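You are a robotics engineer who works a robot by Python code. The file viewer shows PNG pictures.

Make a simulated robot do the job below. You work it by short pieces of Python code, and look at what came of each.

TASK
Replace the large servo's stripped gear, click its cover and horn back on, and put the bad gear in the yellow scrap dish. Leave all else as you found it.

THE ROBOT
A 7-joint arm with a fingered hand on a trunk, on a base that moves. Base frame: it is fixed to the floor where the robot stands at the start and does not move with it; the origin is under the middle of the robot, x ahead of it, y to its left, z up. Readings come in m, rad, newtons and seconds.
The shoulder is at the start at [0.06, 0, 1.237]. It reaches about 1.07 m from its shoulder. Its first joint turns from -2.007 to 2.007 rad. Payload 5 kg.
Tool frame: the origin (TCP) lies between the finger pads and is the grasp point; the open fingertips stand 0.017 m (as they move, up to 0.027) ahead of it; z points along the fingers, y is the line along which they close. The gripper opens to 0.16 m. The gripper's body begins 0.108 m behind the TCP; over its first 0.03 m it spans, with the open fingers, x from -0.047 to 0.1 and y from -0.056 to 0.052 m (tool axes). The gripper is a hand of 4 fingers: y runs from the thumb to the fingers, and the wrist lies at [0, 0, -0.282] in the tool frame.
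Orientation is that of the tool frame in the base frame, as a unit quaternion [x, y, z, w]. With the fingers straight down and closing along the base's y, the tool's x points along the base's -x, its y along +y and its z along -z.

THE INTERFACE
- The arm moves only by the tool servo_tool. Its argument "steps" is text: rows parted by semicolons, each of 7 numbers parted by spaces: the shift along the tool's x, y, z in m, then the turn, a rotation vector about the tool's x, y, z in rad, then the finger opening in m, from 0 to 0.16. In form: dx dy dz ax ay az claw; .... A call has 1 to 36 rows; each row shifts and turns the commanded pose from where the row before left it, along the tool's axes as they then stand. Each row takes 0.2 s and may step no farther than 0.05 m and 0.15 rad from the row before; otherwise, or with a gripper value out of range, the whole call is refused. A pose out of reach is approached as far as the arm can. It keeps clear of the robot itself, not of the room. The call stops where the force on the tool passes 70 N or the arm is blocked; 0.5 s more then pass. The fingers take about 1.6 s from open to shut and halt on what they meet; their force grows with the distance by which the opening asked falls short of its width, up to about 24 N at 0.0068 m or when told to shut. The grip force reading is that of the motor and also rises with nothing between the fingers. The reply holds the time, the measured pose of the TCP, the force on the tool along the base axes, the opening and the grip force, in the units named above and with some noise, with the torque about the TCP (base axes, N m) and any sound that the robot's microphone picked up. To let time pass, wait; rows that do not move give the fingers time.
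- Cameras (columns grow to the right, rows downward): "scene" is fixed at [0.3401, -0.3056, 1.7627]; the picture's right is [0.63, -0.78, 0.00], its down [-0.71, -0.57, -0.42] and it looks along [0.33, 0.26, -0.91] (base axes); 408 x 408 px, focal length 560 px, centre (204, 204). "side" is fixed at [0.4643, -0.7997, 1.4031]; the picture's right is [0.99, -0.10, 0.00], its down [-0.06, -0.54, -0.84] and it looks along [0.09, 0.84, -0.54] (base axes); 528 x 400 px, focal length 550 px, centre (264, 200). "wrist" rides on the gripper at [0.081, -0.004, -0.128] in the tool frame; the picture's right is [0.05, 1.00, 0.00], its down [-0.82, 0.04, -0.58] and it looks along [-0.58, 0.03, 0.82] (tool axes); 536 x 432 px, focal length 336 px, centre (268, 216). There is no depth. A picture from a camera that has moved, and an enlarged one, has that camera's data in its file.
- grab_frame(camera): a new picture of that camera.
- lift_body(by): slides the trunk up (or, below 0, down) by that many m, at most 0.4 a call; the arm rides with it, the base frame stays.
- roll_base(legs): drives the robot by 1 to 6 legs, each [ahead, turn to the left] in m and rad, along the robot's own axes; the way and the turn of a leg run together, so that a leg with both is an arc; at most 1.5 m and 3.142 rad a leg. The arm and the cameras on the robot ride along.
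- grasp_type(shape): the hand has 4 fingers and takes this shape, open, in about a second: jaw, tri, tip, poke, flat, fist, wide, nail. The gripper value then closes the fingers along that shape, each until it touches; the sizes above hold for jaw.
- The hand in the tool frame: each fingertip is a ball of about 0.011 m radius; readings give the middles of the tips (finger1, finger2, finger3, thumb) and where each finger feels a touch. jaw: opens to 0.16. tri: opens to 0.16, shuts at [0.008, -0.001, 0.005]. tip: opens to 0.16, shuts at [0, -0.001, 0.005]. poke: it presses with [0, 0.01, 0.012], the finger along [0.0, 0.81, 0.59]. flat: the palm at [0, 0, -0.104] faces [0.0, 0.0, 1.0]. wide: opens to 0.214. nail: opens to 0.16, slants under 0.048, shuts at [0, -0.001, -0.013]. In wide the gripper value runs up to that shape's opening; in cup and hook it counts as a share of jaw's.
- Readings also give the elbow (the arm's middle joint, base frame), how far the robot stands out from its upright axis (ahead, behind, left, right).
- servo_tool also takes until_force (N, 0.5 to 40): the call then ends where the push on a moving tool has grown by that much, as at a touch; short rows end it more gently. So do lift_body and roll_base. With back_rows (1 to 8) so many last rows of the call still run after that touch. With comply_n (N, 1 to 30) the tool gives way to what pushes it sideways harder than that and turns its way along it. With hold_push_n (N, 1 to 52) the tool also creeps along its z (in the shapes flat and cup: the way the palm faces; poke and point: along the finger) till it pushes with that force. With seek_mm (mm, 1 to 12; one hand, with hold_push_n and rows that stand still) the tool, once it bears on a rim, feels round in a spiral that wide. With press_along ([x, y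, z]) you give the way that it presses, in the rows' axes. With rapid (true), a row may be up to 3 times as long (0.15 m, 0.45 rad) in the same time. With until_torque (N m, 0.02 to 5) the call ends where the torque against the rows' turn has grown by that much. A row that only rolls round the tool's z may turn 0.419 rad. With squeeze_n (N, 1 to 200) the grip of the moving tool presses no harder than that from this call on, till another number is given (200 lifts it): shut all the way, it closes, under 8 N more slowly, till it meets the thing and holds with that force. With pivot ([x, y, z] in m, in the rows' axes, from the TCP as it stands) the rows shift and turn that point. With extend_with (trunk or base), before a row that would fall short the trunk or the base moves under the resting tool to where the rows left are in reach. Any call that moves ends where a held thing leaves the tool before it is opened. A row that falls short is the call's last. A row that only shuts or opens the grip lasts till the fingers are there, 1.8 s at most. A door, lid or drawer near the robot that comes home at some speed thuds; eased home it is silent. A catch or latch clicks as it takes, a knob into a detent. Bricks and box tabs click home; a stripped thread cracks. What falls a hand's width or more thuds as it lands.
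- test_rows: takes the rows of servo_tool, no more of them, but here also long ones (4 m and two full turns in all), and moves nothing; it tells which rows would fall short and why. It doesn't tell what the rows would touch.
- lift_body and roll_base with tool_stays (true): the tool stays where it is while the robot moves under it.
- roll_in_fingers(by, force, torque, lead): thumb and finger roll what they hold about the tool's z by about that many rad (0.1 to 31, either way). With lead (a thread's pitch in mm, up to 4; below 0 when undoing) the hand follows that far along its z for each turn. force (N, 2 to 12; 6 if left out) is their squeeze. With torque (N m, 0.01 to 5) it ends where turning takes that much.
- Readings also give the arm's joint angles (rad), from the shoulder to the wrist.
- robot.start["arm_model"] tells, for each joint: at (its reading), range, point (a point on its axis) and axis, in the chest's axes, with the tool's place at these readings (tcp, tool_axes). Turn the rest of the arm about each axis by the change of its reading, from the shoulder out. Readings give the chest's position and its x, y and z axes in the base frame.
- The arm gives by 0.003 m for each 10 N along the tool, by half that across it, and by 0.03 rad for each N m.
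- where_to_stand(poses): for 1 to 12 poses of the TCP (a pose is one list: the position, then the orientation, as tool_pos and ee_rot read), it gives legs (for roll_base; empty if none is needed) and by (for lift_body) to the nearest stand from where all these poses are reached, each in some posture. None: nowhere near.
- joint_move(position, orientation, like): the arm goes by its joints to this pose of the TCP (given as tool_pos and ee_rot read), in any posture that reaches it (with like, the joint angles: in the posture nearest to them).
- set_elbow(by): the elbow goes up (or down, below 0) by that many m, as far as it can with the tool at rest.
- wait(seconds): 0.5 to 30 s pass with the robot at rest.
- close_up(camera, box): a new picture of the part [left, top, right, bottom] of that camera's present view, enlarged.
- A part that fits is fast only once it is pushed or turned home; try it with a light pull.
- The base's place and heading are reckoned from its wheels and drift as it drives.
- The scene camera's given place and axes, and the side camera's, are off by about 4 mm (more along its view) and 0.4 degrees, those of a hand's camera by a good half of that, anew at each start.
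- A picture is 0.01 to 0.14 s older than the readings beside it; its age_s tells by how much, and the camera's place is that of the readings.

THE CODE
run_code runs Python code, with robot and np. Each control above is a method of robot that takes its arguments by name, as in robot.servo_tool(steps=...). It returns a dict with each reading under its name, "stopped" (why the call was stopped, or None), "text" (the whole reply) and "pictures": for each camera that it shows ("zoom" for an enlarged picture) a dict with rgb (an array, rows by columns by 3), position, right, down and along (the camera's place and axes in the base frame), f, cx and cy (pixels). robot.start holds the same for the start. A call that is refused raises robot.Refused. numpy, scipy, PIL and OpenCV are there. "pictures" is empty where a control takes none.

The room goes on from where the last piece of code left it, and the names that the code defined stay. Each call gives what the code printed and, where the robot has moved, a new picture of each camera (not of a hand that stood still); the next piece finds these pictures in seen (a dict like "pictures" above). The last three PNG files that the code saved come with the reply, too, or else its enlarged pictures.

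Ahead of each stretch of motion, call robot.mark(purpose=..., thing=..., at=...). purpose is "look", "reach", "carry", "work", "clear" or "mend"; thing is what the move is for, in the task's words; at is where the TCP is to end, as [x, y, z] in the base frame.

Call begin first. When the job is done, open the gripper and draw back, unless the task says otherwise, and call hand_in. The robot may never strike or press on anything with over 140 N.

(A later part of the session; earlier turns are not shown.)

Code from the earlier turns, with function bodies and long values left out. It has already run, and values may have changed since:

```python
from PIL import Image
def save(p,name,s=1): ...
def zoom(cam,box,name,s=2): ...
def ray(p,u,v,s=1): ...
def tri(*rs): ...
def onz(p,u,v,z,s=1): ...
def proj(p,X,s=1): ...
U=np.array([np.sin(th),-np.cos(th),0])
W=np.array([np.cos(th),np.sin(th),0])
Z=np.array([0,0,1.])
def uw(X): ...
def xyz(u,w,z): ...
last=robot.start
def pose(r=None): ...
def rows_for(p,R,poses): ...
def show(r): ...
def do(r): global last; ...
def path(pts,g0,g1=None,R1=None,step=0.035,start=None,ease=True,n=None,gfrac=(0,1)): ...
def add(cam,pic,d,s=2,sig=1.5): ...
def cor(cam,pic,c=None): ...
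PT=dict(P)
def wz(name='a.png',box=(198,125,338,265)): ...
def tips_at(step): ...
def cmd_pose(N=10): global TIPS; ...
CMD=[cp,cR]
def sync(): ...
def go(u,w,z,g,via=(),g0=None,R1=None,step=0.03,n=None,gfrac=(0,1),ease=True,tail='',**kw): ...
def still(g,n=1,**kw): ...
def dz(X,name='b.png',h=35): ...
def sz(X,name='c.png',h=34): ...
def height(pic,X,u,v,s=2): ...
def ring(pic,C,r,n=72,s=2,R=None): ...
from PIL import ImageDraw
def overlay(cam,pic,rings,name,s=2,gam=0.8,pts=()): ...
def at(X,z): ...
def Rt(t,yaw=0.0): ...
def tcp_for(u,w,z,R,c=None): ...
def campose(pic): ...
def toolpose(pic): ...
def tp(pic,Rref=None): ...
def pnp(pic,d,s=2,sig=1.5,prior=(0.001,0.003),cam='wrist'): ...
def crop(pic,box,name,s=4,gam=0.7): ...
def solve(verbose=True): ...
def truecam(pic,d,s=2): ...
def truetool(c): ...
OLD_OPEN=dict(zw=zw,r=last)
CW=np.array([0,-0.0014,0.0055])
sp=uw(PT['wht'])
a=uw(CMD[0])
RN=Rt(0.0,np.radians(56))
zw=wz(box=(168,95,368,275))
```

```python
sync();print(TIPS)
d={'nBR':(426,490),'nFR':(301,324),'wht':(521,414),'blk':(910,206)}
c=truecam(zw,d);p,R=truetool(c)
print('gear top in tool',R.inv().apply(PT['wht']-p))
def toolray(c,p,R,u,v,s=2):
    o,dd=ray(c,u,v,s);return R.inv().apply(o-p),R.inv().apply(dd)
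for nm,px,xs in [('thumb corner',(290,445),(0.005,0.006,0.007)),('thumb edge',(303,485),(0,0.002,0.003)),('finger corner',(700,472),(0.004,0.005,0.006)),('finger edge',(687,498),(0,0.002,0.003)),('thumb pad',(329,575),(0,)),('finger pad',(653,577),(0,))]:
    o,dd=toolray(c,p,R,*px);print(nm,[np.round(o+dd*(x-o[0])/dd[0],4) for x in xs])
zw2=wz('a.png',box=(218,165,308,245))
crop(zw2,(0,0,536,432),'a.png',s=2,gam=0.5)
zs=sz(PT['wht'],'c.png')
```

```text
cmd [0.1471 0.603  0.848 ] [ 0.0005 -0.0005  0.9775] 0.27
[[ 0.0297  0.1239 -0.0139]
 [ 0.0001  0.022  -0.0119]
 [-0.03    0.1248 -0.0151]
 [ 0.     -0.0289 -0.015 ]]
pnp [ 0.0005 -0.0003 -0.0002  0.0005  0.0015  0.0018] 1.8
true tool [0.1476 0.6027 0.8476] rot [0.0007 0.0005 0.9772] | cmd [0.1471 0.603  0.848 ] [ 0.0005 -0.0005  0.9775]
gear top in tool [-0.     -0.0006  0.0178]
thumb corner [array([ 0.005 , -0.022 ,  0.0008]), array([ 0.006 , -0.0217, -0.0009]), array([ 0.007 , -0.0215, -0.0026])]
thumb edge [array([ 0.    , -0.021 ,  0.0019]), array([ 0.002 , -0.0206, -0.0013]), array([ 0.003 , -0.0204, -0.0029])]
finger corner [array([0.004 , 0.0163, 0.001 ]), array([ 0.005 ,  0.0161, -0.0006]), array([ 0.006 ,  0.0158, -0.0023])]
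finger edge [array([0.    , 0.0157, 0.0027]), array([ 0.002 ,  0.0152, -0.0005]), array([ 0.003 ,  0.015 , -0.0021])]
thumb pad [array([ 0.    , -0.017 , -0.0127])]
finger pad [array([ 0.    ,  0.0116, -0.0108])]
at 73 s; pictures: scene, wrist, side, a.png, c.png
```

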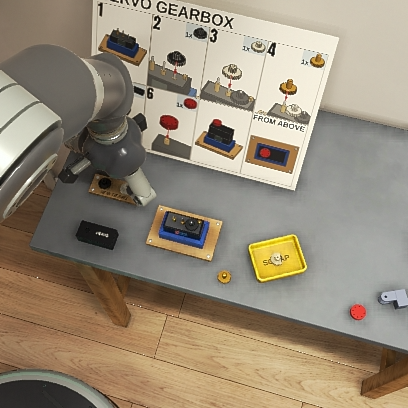

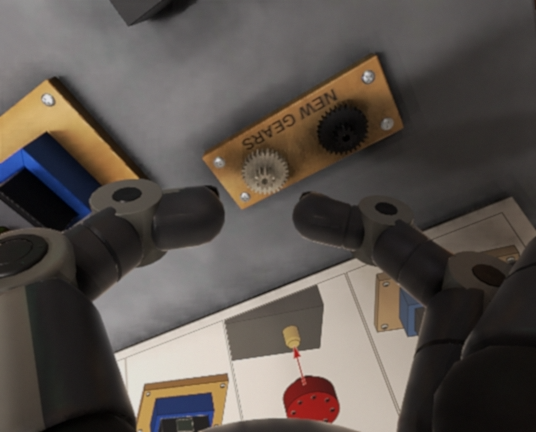

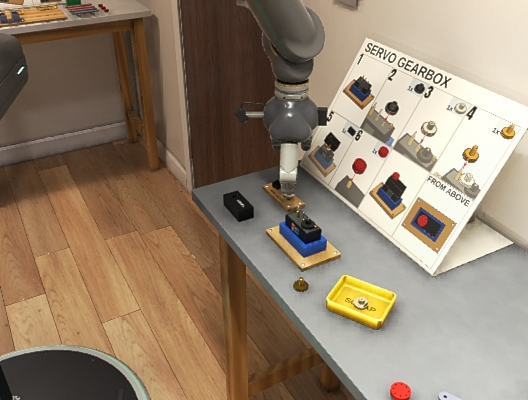

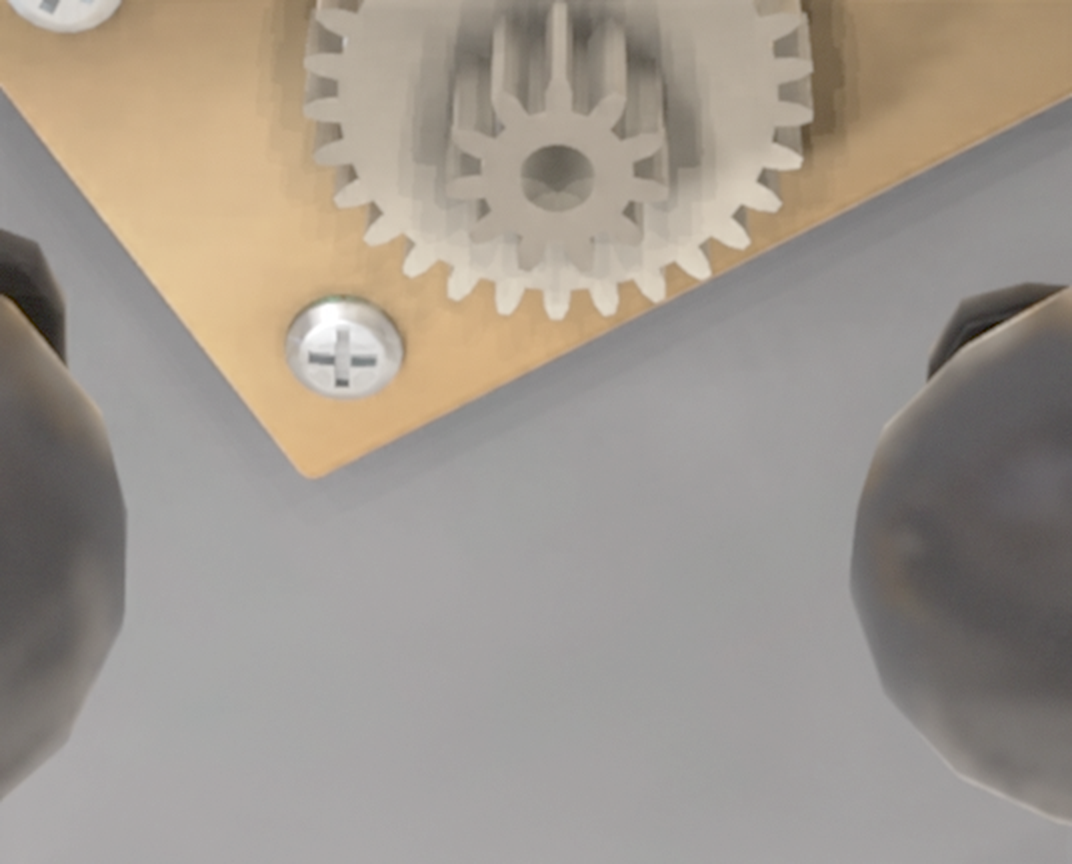

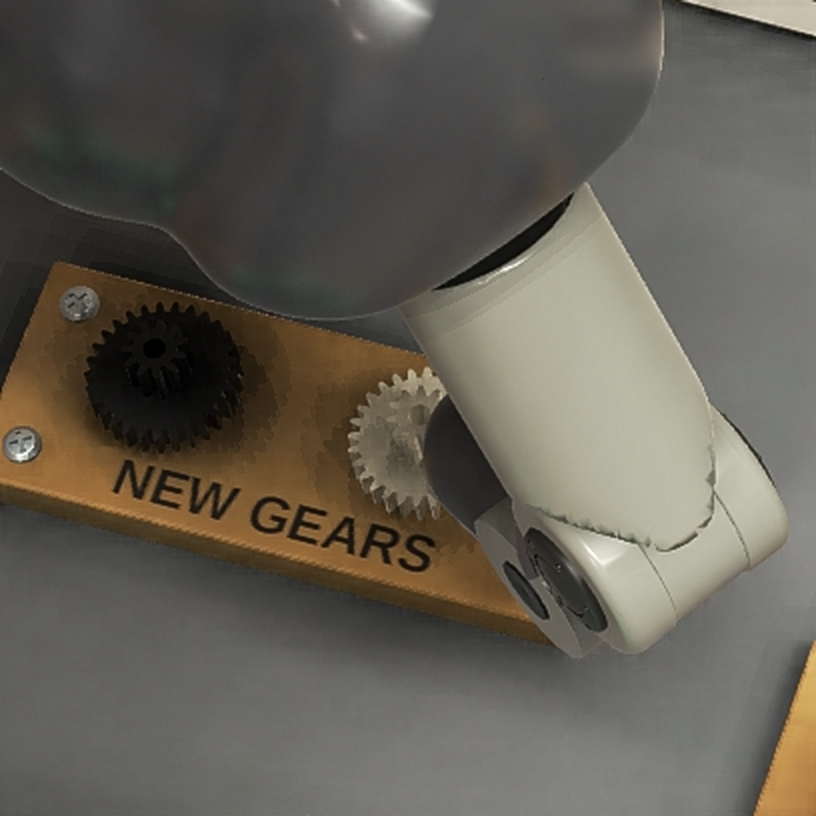

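```python
RN=Rt(0.088,np.radians(174))
t=tcp_for(sp[0],sp[1],0.8209,RN,CW);print(t)
for q in ([-0.03,0.124,-0.0145],[0.03,0.124,-0.0145],[-0.03,0.11,-0.004],[0.03,0.11,-0.004],[0.03,0.095,0.005],[-0.03,0.095,0.005],[0,0.0196,0.007],[0,-0.0224,0.004],[0,-0.025,0.0196],[0,0.02,0.0198]): print(q,uw(xyz(*t)+RN.apply(q)))
Rm=Rt(0.02,np.radians(85))
st=(xyz(t[0],t[1],0.895),Rm)
s2=path([xyz(t[0],t[1],0.888),xyz(t[0],t[1],t[2]+0.02)],0.16,0.031,R1=RN,start=st,n=13,gfrac=(0,0.3),ease=False)
s1=path([st[0]],0.03,0.06,R1=Rm,n=5,start=tuple(CMD),ease=False)
print(robot.test_rows(steps=s1+'; '+s2+'; 0 0 0.02 0 0 0 0.03')['text'])
```

```text
[0.148  0.6014 0.8265]
[-0.03, 0.124, -0.0145] [0.1054 0.483  0.8518]
[0.03, 0.124, -0.0145] [0.1651 0.4767 0.8518]
[-0.03, 0.11, -0.004] [0.1068 0.4959 0.8402]
[0.03, 0.11, -0.004] [0.1664 0.4897 0.8402]
[0.03, 0.095, 0.005] [0.1679 0.5037 0.8299]
[-0.03, 0.095, 0.005] [0.1082 0.51   0.8299]
[0, 0.0196, 0.007] [0.1459 0.5814 0.8213]
[0, -0.0224, 0.004] [0.1503 0.6233 0.8205]
[0, -0.025, 0.0196] [0.1504 0.6245 0.8048]
[0, 0.02, 0.0198] [0.1457 0.5799 0.8085]
every row is in reach
fingertips at the last pose, as now bent (base frame): [[0.501, 0.036, 0.852], [0.589, 0.095, 0.841], [0.483, 0.093, 0.853], [0.638, 0.11, 0.839]]
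at 73 s; pictures: scene, wrist, side
```

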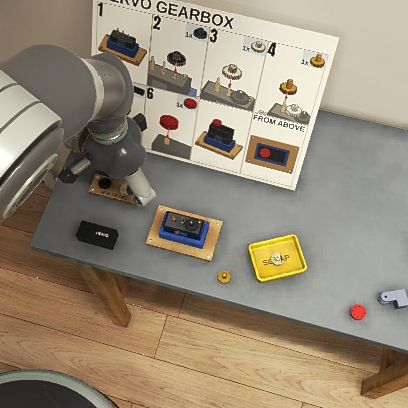

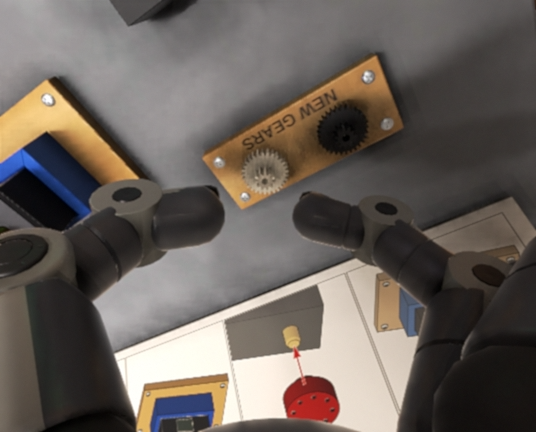

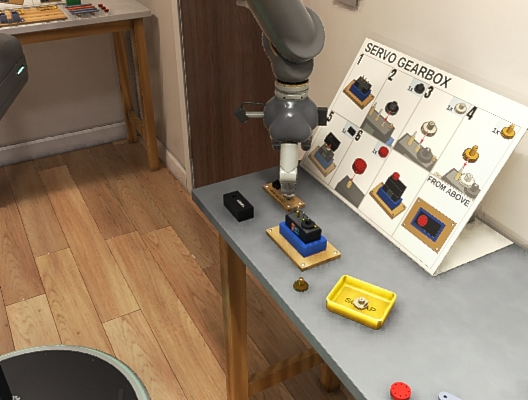

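```python
robot.mark(purpose='mend',thing='new white gear',at=list(xyz(*t)))
do(robot.servo_tool(steps=s1))
do(robot.grasp_type(shape='tip'))
do(robot.servo_tool(steps=s2)); CMD[:]=[xyz(t[0],t[1],t[2]+0.02),RN]
zw=wz(box=(178,85,378,265));zd=dz(PT['wht'],h=40)
```

```text
t 74.2 uw [0.1472 0.6027 0.8954] rot(uwz) [0.0153 0.0127 1.4835] F(uwz) [ 0.76 -0.    0.  ] M [-0.035 -0.007  0.   ] gap 0.0566 gf 0.0 stop None
    fingertips: [[0.0299, 0.1202, -0.0103], [-0.0003, 0.0412, -0.0033], [-0.0301, 0.1194, -0.0094], [0.0009, -0.0416, -0.0042]]
    joints allow a turn about the tool's z of: [6.109, -1.745]
t 75.1 uw [0.1481 0.6019 0.8936] rot(uwz) [0.0159 0.0157 1.4815] F(uwz) [ 0.59 -0.15  0.2 ] M [-0.014  0.017  0.01 ] gap 0.1596 gf 0.2 stop None
    fingertips: [[0.03, 0.1246, -0.0151], [-0.0005, 0.0904, 0.0068], [-0.0292, 0.1238, -0.0156], [-0.0003, -0.0914, 0.0048]]
t 78.2 uw [0.1472 0.6002 0.8459] rot(uwz) [0.0016 0.1357 3.0318] F(uwz) [-0.26  0.66 -0.1 ] M [-0.054  0.001  0.   ] gap 0.0316 gf 0.1 stop None
    fingertips: [[0.0302, 0.1215, -0.0128], [-0.0002, 0.0254, 0.006], [-0.0297, 0.1244, -0.0147], [0.0002, -0.0291, 0.0037]]
    joints allow a turn about the tool's z of: [6.283, 0.0]
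at 78 s; pictures: scene, wrist, side, a.png, b.png
```

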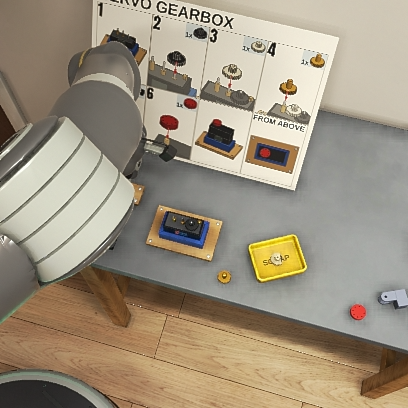

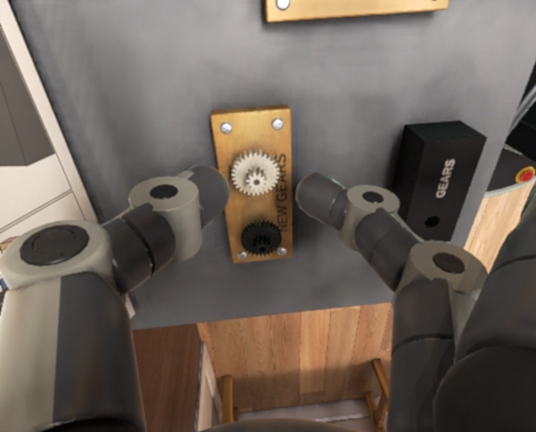

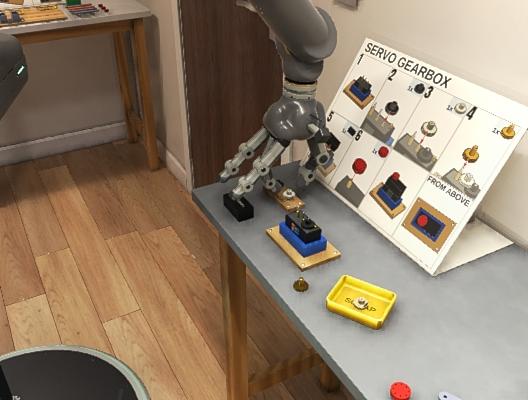

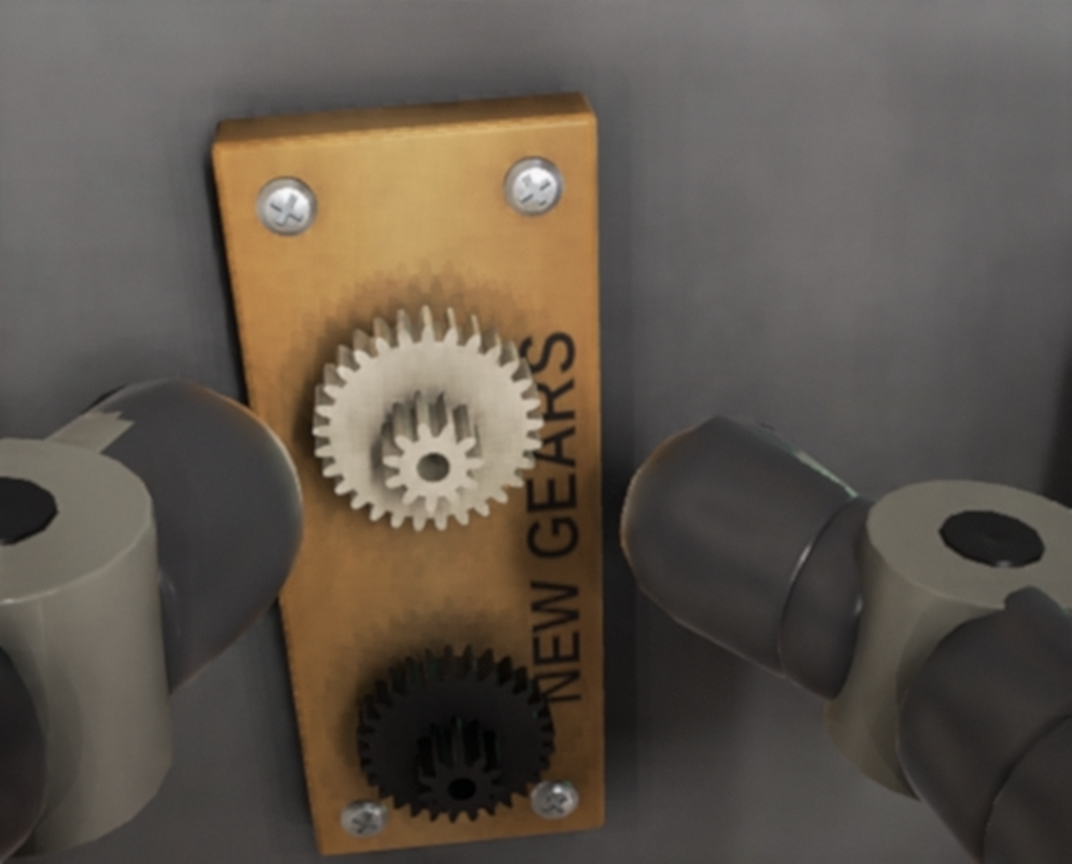

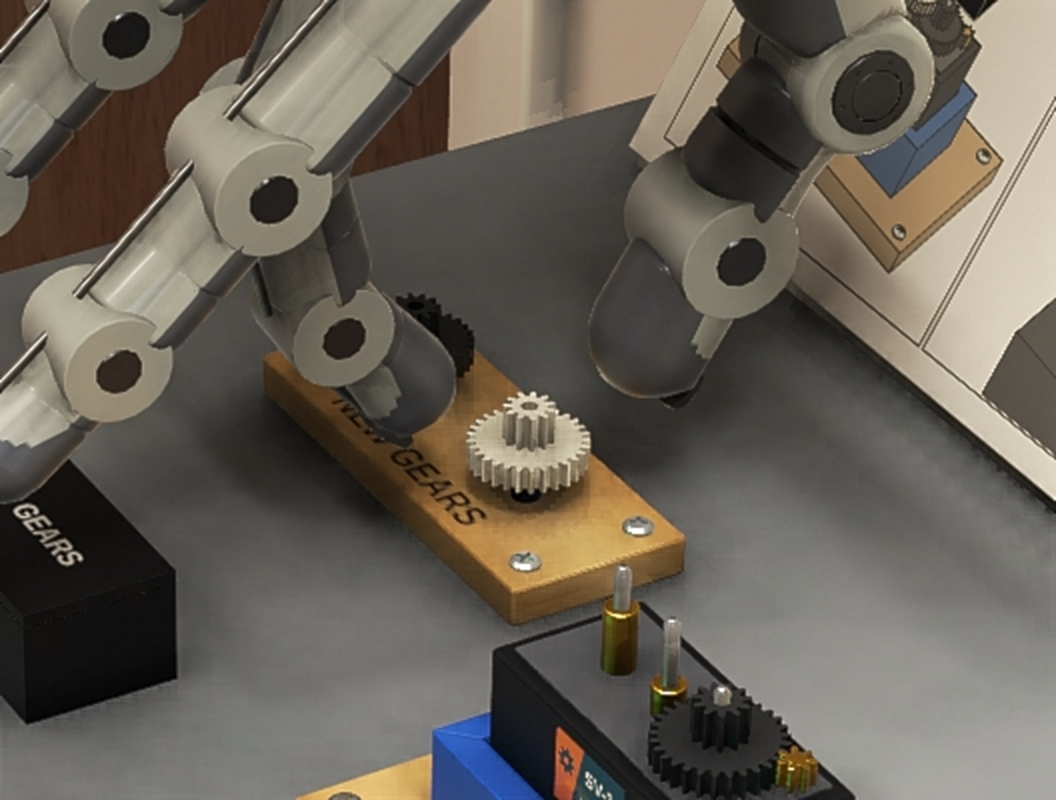

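```python
d={'nBR':(287,207),'nFR':(534,187),'wht':(433,466),'blk':(461,789),'nBL':(364,819),'nscrew':(555,799)}
add('wrist',zw,d,sig=2)
solve(False)
for k in ['wht','wpin','opin']: print(k,uw(PT[k]))
c=truecam(zw,d);p,R=truetool(c)
print('gear top in tool',R.inv().apply(PT['wht']-p))
err=uw(p-CMD[0]);print(err)
sp=uw(PT['wht'])
t=tcp_for(sp[0],sp[1],sp[2]-0.0088,RN,np.array([0,-0.0018,0.0055]));print(t)
robot.mark(purpose='reach',thing='new white gear',at=list(xyz(*t)))
go(t[0]-0.7*err[0],t[1]-0.7*err[1],t[2]-0.5*err[2],0.031,R1=RN,n=5,until_force=1.5)
zw=wz();zd=dz(PT['wht'],h=34)
```

```text
res side boardBR [ 1.206  -5.1542]
{'scene': array([-0.0007,  0.0003,  0.0011,  0.0028, -0.0006, -0.0009]), 'side': array([ 0.0004,  0.0017,  0.0027, -0.0031,  0.0029, -0.0029]), 'wrist': array([ 0.0011, -0.0004, -0.0001,  0.0018,  0.0012, -0.0013])} cost 30.818046859550293 244
wht [0.1482 0.6028 0.8296]
wpin [0.2748 0.5524 0.8706]
opin [0.2587 0.5524 0.8726]
pnp [ 0.0003  0.      0.0005  0.0004  0.0003 -0.0001] 0.7
true tool [0.148  0.6001 0.8461] rot [0.004  0.135  3.0327] | cmd [0.148  0.6014 0.8465] [0.007  0.1336 3.034 ]
gear top in tool [-0.0001 -0.0042  0.0162]
[-0.     -0.0013 -0.0004]
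[0.1481 0.6015 0.8264]
t 79.6 uw [0.1483 0.6016 0.826 ] rot(uwz) [0.0033 0.1332 3.0319] F(uwz) [ 0.62 -0.59  0.3 ] M [ 0.016 -0.039 -0.05 ] gap 0.0315 gf 0.1 stop None
    fingertips: [[0.0298, 0.1234, -0.0128], [-0.0002, 0.0254, 0.006], [-0.0297, 0.1244, -0.0147], [0.0002, -0.0291, 0.0037]]
    joints allow a turn about the tool's z of: [6.283, 0.0]
at 80 s; pictures: scene, wrist, side, a.png, b.png
```

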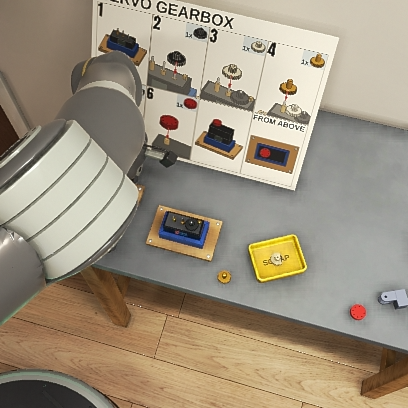

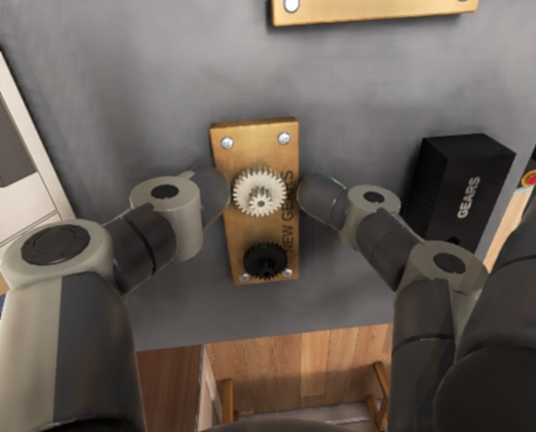

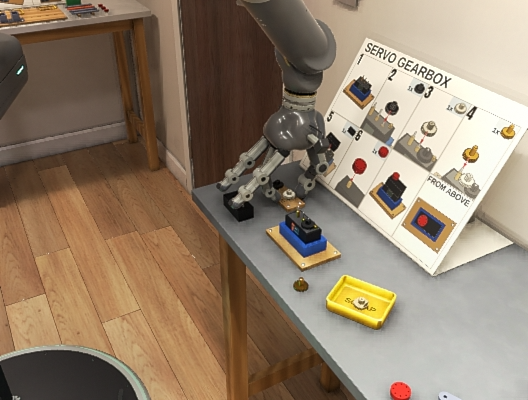

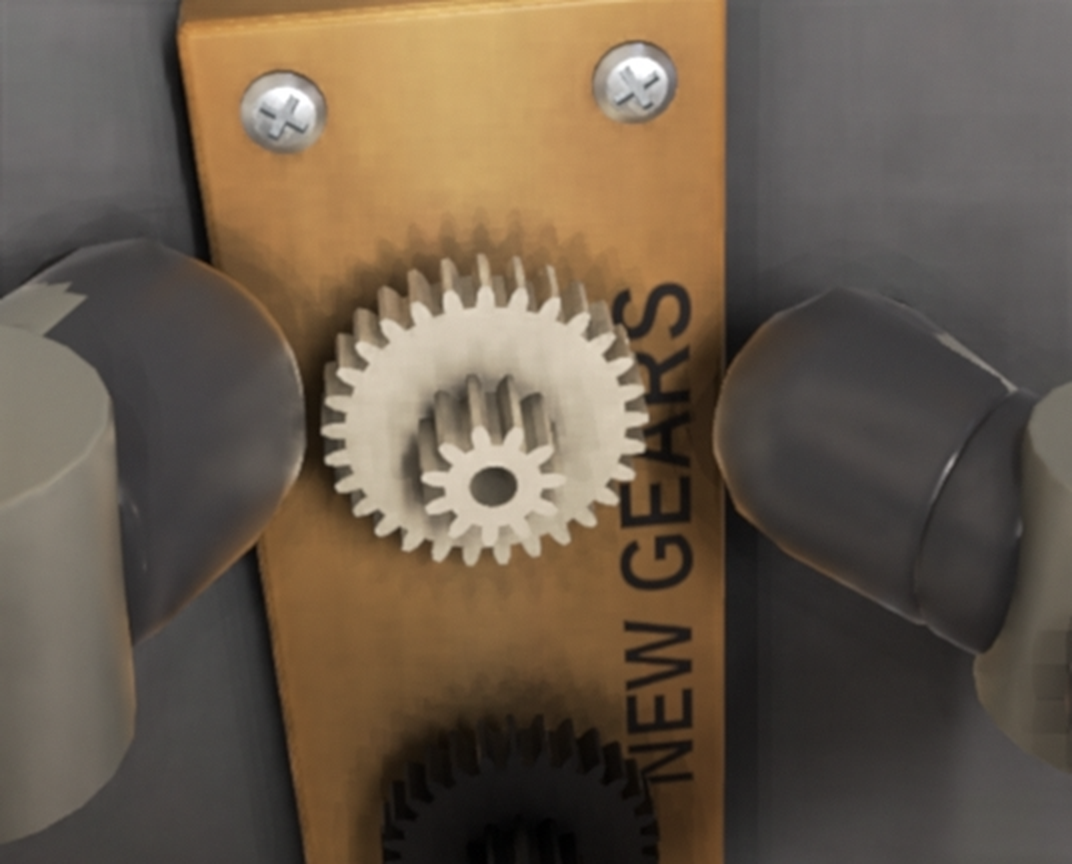

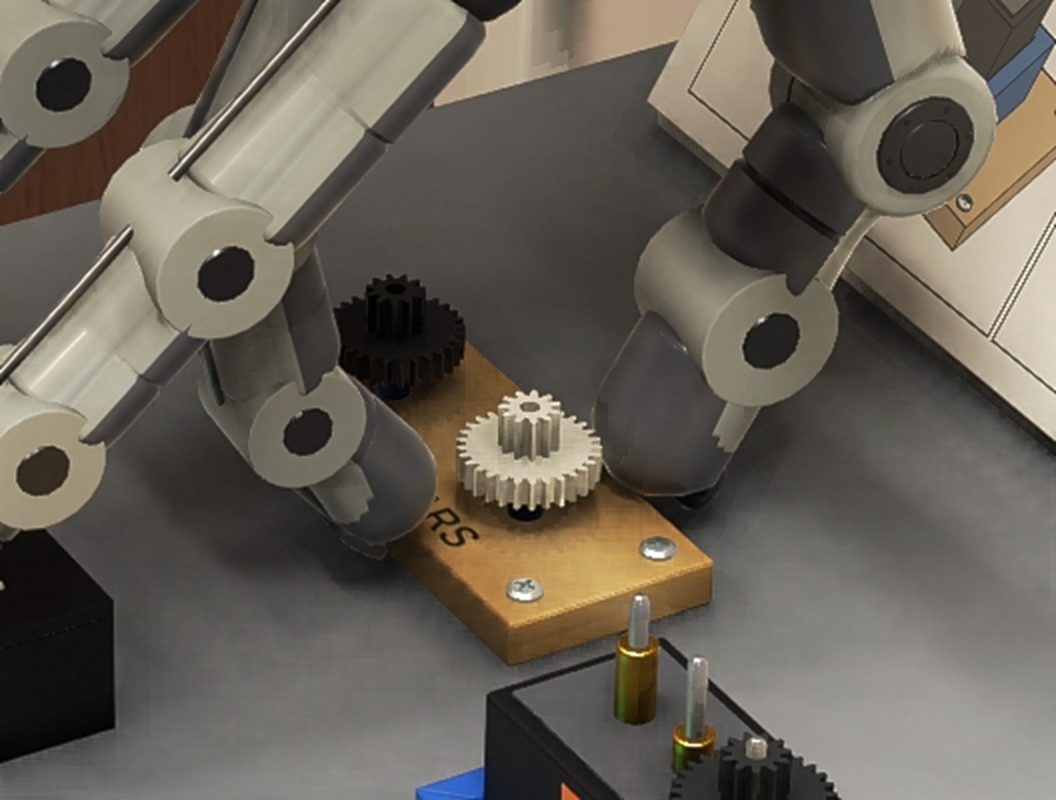

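```python
d={'nBR':(284,112),'nFR':(635,83),'wht':(493,486)}
c=truecam(zw,d);p,R=truetool(c)
m=R.inv().apply(PT['wht']-[0,0,0.0095]-p);print('wheel mid in tool',m)
dv=R.apply([m[0],m[1]+0.0013,0]);dv[2]=0.0002
a=uw(CMD[0]+dv);print(a)
go(*a,0.027,R1=RN,n=1,tail='; 0 0 0 0 0 0 0.027')
zw=wz('c.png')
do(robot.servo_tool(steps='0 0 0 0 0 0 0; 0 0 0 0 0 0 0',squeeze_n=4))
zw=wz();zd=dz(PT['wht'],h=34)
```

```text
pnp [-0.0003 -0.0005  0.0004  0.0003 -0.0004 -0.0011] 1.1
true tool [0.1475 0.6009 0.826 ] rot [0.0049 0.134  3.0324] | cmd [0.1481 0.6024 0.8266] [0.007  0.1336 3.034 ]
wheel mid in tool [ 0.0005 -0.0025  0.0057]
[0.1487 0.6036 0.8268]
t 80.4 uw [0.1491 0.6036 0.8262] rot(uwz) [0.0033 0.1332 3.0319] F(uwz) [-0.42  0.29  0.2 ] M [0.007 0.041 0.01 ] gap 0.0286 gf 0.0 stop None
    fingertips: [[0.0302, 0.1205, -0.0128], [-0.0004, 0.0238, 0.0059], [-0.0299, 0.1212, -0.0115], [-0.0001, -0.0259, 0.0035]]
    joints allow a turn about the tool's z of: [6.283, 0.0]
t 81.9 uw [0.1498 0.6034 0.8266] rot(uwz) [0.0033 0.1332 3.0319] F(uwz) [-0.05  0.89  2.2 ] M [ 0.06  -0.037 -0.03 ] gap 0.0188 gf 4.2 stop None
    mean force: [0.65, 0.26, 1.24]
    fingertips: [[0.0298, 0.1102, -0.0044], [0.0, 0.0194, 0.0059], [-0.0298, 0.1089, -0.0024], [0.0007, -0.0228, 0.0042]]
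    touch: [-, [0.0001, 0.0099, 0.0064], -, [-0.0005, -0.016, 0.0098]]
    joints allow a turn about the tool's z of: [6.283, 0.0]
at 82 s; pictures: scene, wrist, side, c.png, a.png, b.png
```

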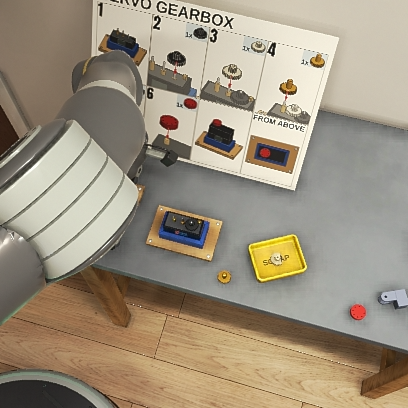

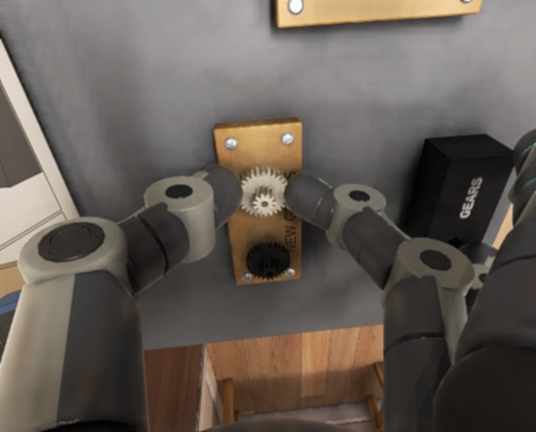

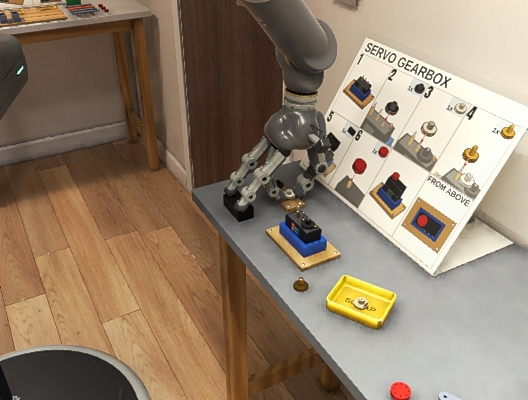

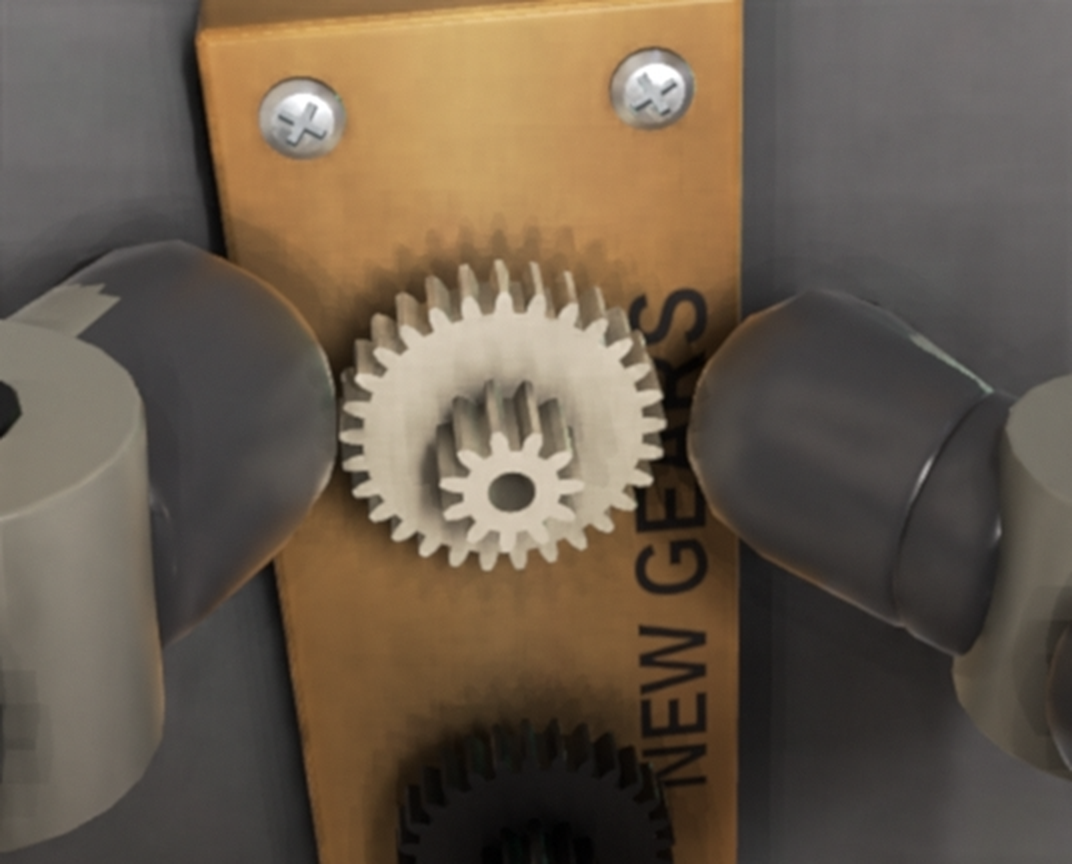

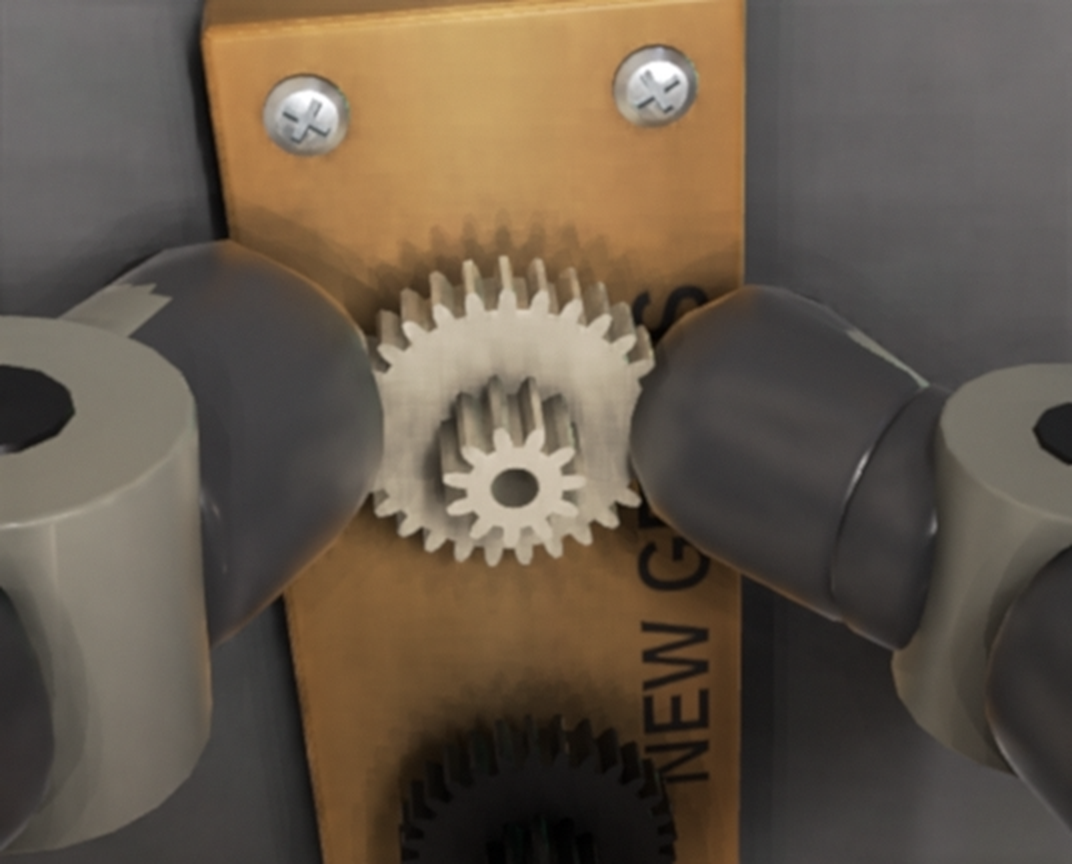

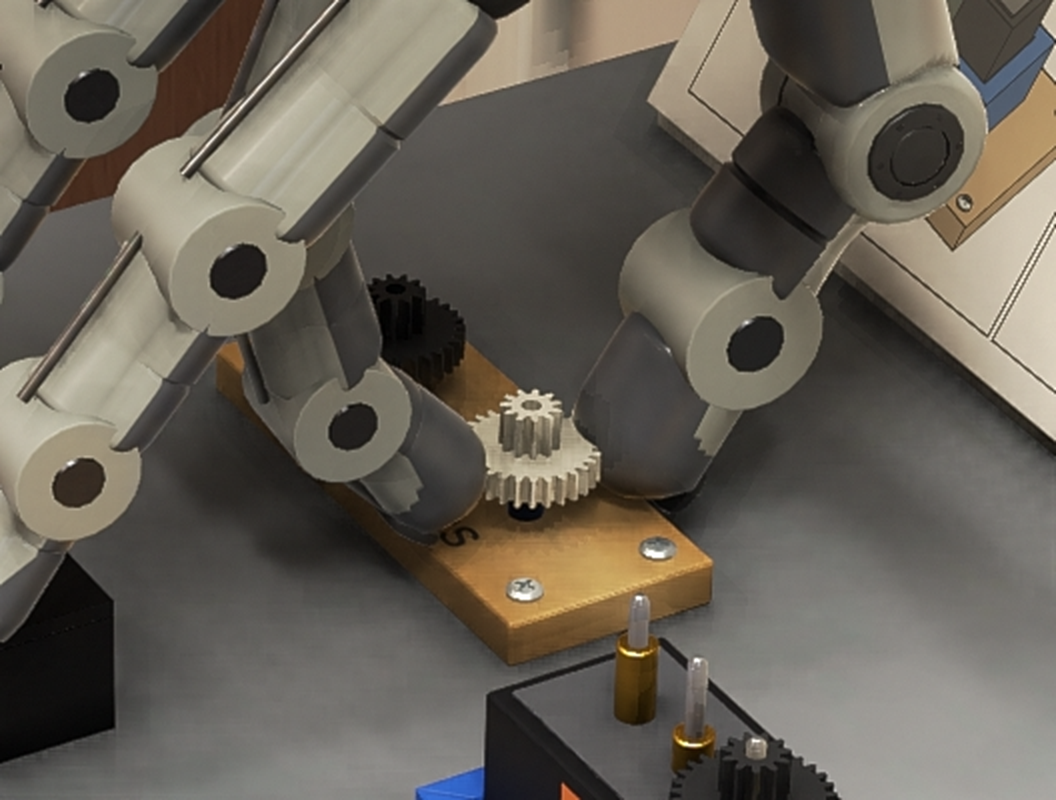

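```python
NEW0=dict(zw=zw,r=last,cmd=tuple(CMD))
a=uw(CMD[0])
robot.mark(purpose='carry',thing='new white gear',at=list(xyz(0.2748,0.5535,0.868)))
go(a[0]-0.0002,a[1]-0.0002,a[2]+0.014,0.0,R1=RN,n=6)
zw=wz();zd=dz(PT['wht'],h=34)
```

```text
t 83.5 uw [0.1489 0.6018 0.8411] rot(uwz) [0.0033 0.1332 3.0319] F(uwz) [0.  0.  0.7] M [-0.004 -0.009 -0.01 ] gap 0.0177 gf 3.8 stop None
    fingertips: [[0.0295, 0.1044, -0.0014], [0.0, 0.0194, 0.0059], [-0.0298, 0.1058, -0.0017], [0.0, -0.0221, 0.0036]]
    touch: [-, [0.0001, 0.0097, 0.0054], -, [-0.0006, -0.0123, 0.0046]]
    joints allow a turn about the tool's z of: [6.283, 0.0]
at 84 s; pictures: scene, wrist, side, a.png, b.png
```

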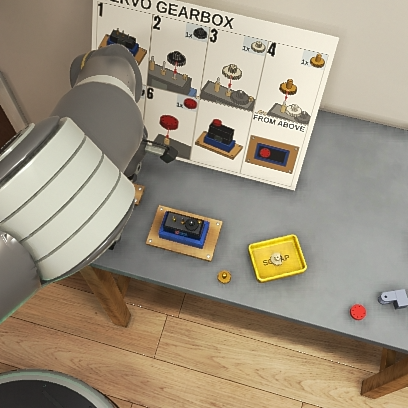

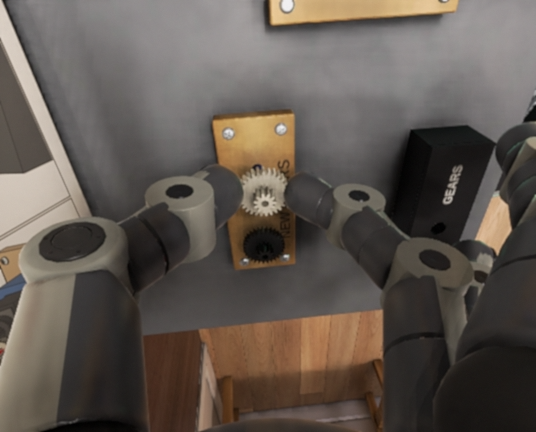

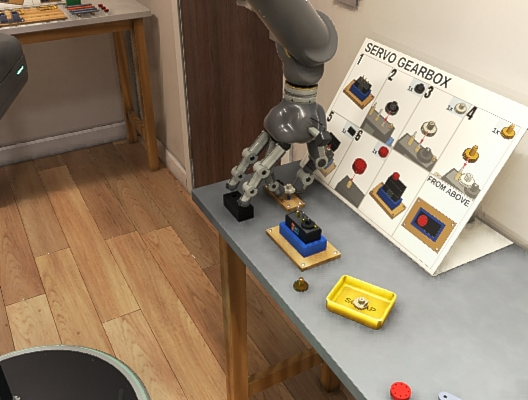

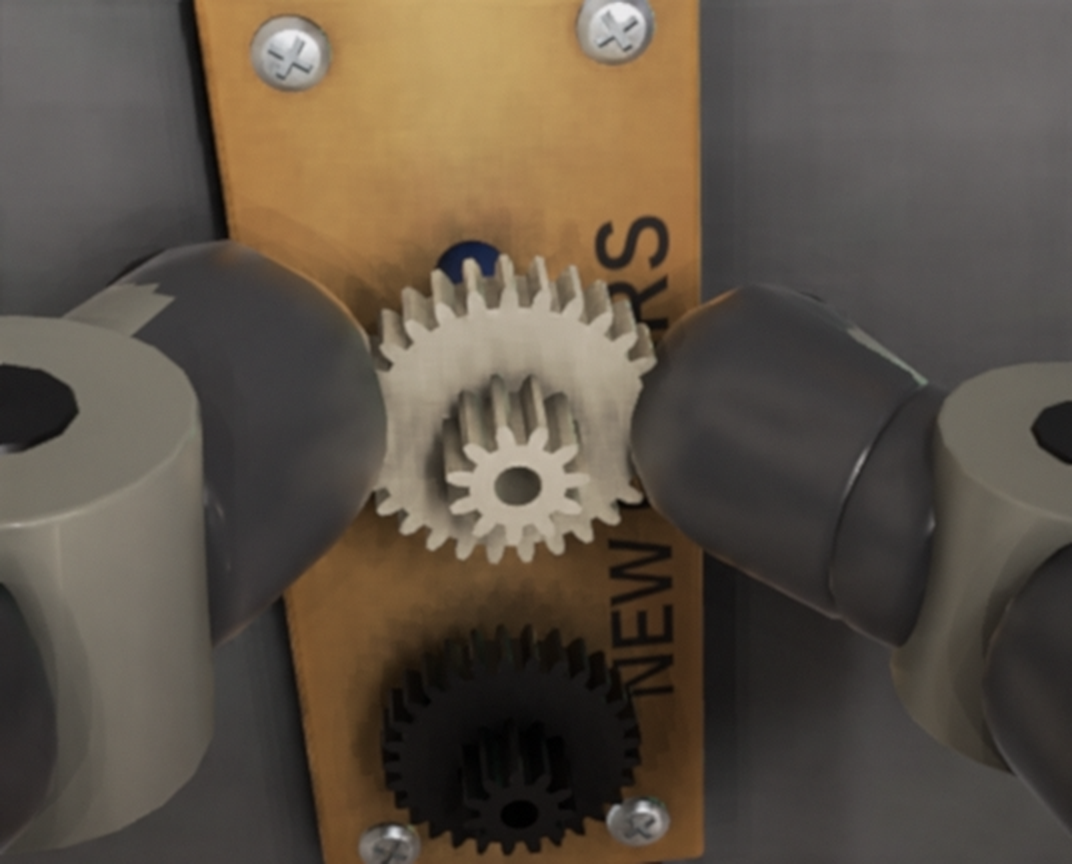

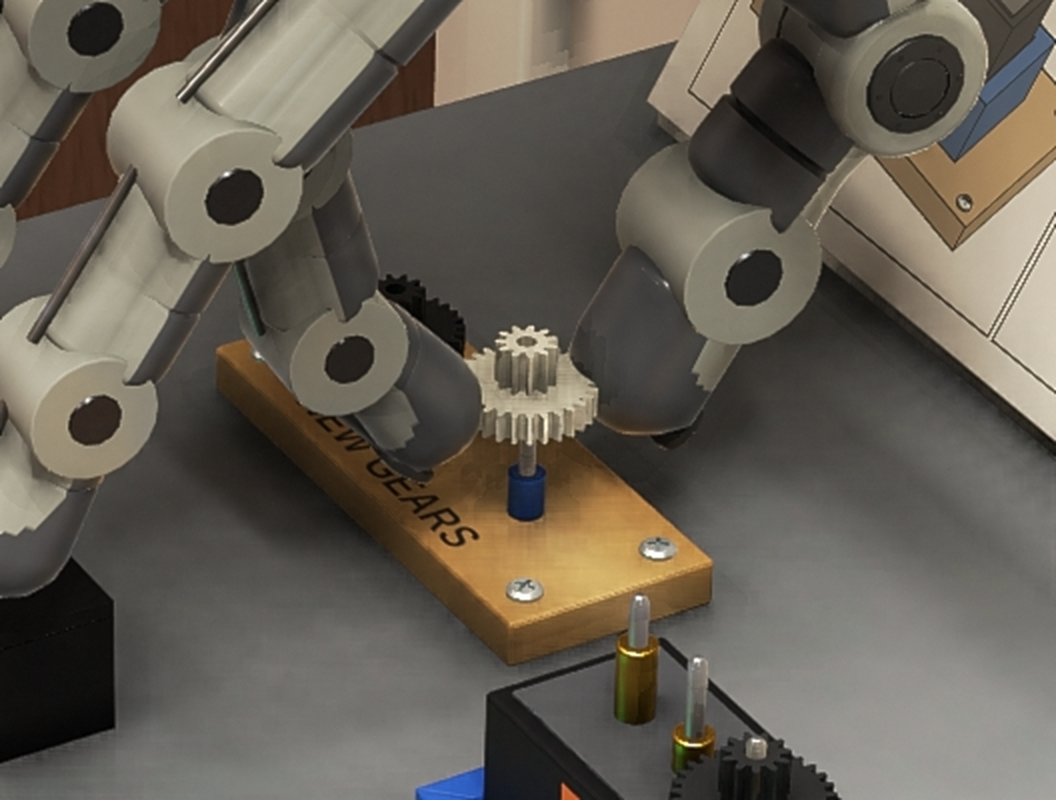

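```python
import cv2
from scipy.ndimage import map_coordinates
def polar(pic,c,C,r,n=720,R=None):
    a=np.arange(n)*2*np.pi/n
    pts=np.outer(np.cos(a),U)*r+np.outer(np.sin(a),W)*r
    if R is not None: pts=R.apply(pts)
    px=np.array([proj(c,C+q) for q in pts])
    g=pic['rgb'].astype(float).mean(2)
    return a,map_coordinates(g,[px[:,1]-0.5,px[:,0]-0.5],order=1)
def topview(pic,c,C,half=0.016,n=640,gam=0.6):
    x=np.linspace(-half,half,n);uu,ww=np.meshgrid(x,-x)
    X=C+uu[...,None]*U+ww[...,None]*W-c['position']
    a=X@c['along'];mx=c['cx']+c['f']*(X@c['right'])/a-0.5;my=c['cy']+c['f']*(X@c['down'])/a-0.5
    im=cv2.remap(pic['rgb'].astype(np.uint8),mx.astype(np.float32),my.astype(np.float32),cv2.INTER_CUBIC)
    im=Image.fromarray(((im/255.)**gam*255).astype(np.uint8));d=ImageDraw.Draw(im)
    d.line([0,n/2,n,n/2],fill=(255,0,255));d.line([n/2,0,n/2,n],fill=(255,0,255))
    for r in (0.005,0.0122): k=r/half*n/2; d.ellipse([n/2-k,n/2-k,n/2+k,n/2+k],outline=(0,255,255))
    return im
def strip(ims,name):
    o=Image.new('RGB',(sum(i.width for i in ims),max(i.height for i in ims)));x=0
    for i in ims: o.paste(i,(x,0));x+=i.width
    o.save(name)
d={'nBR':(290,53),'nFR':(615,26),'blk':(519,814),'nscrew':(638,821),'nBL':(390,848)}
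c=truecam(zw,d);p,R=truetool(c)
G,e=tri(ray(c,518,485,2),ray(cor('side',zd),527,341,2));print(uw(G),e,'in tool',R.inv().apply(G-p))
NEWH=dict(top=R.inv().apply(G-p),axis=R.inv().apply(Z),c=c,zw=zw,p=p,R=R,G=G)
co=truecam(OLD_OPEN['zw'],{'opin':(515,317),'wpin':(505,502),'bpin':(493,641),'motor':(575,685),'deckFR':(332,679),'screwBR':(755,618),'blueBR':(702,634),'boardBR':(807,660),'blueFR':(238,629)})
strip([topview(zw,c,G-[0,0,0.007]),topview(zw,c,G)],'a.png')
strip([topview(OLD_OPEN['zw'],co,PT['wpin']-[0,0,0.007]),topview(OLD_OPEN['zw'],co,at(PT['bpin'],0.8645),gam=0.45)],'b.png')
```

```text
pnp [0.0003 0.0009 0.0006 0.0003 0.0011 0.0008] 1.5
true tool [0.1486 0.6012 0.8403] rot [0.0059 0.1388 3.0315] | cmd [0.1485 0.6034 0.8408] [0.007  0.1336 3.034 ]
[0.1489 0.6014 0.8435] [7.455318623772518e-05, 7.455318623763701e-05] in tool [ 0.0003  0.0001 -0.0032]
pnp [ 0.0008 -0.0013 -0.0004 -0.0005 -0.0013  0.0018] 2.5
at 84 s; pictures: a.png, b.png
```

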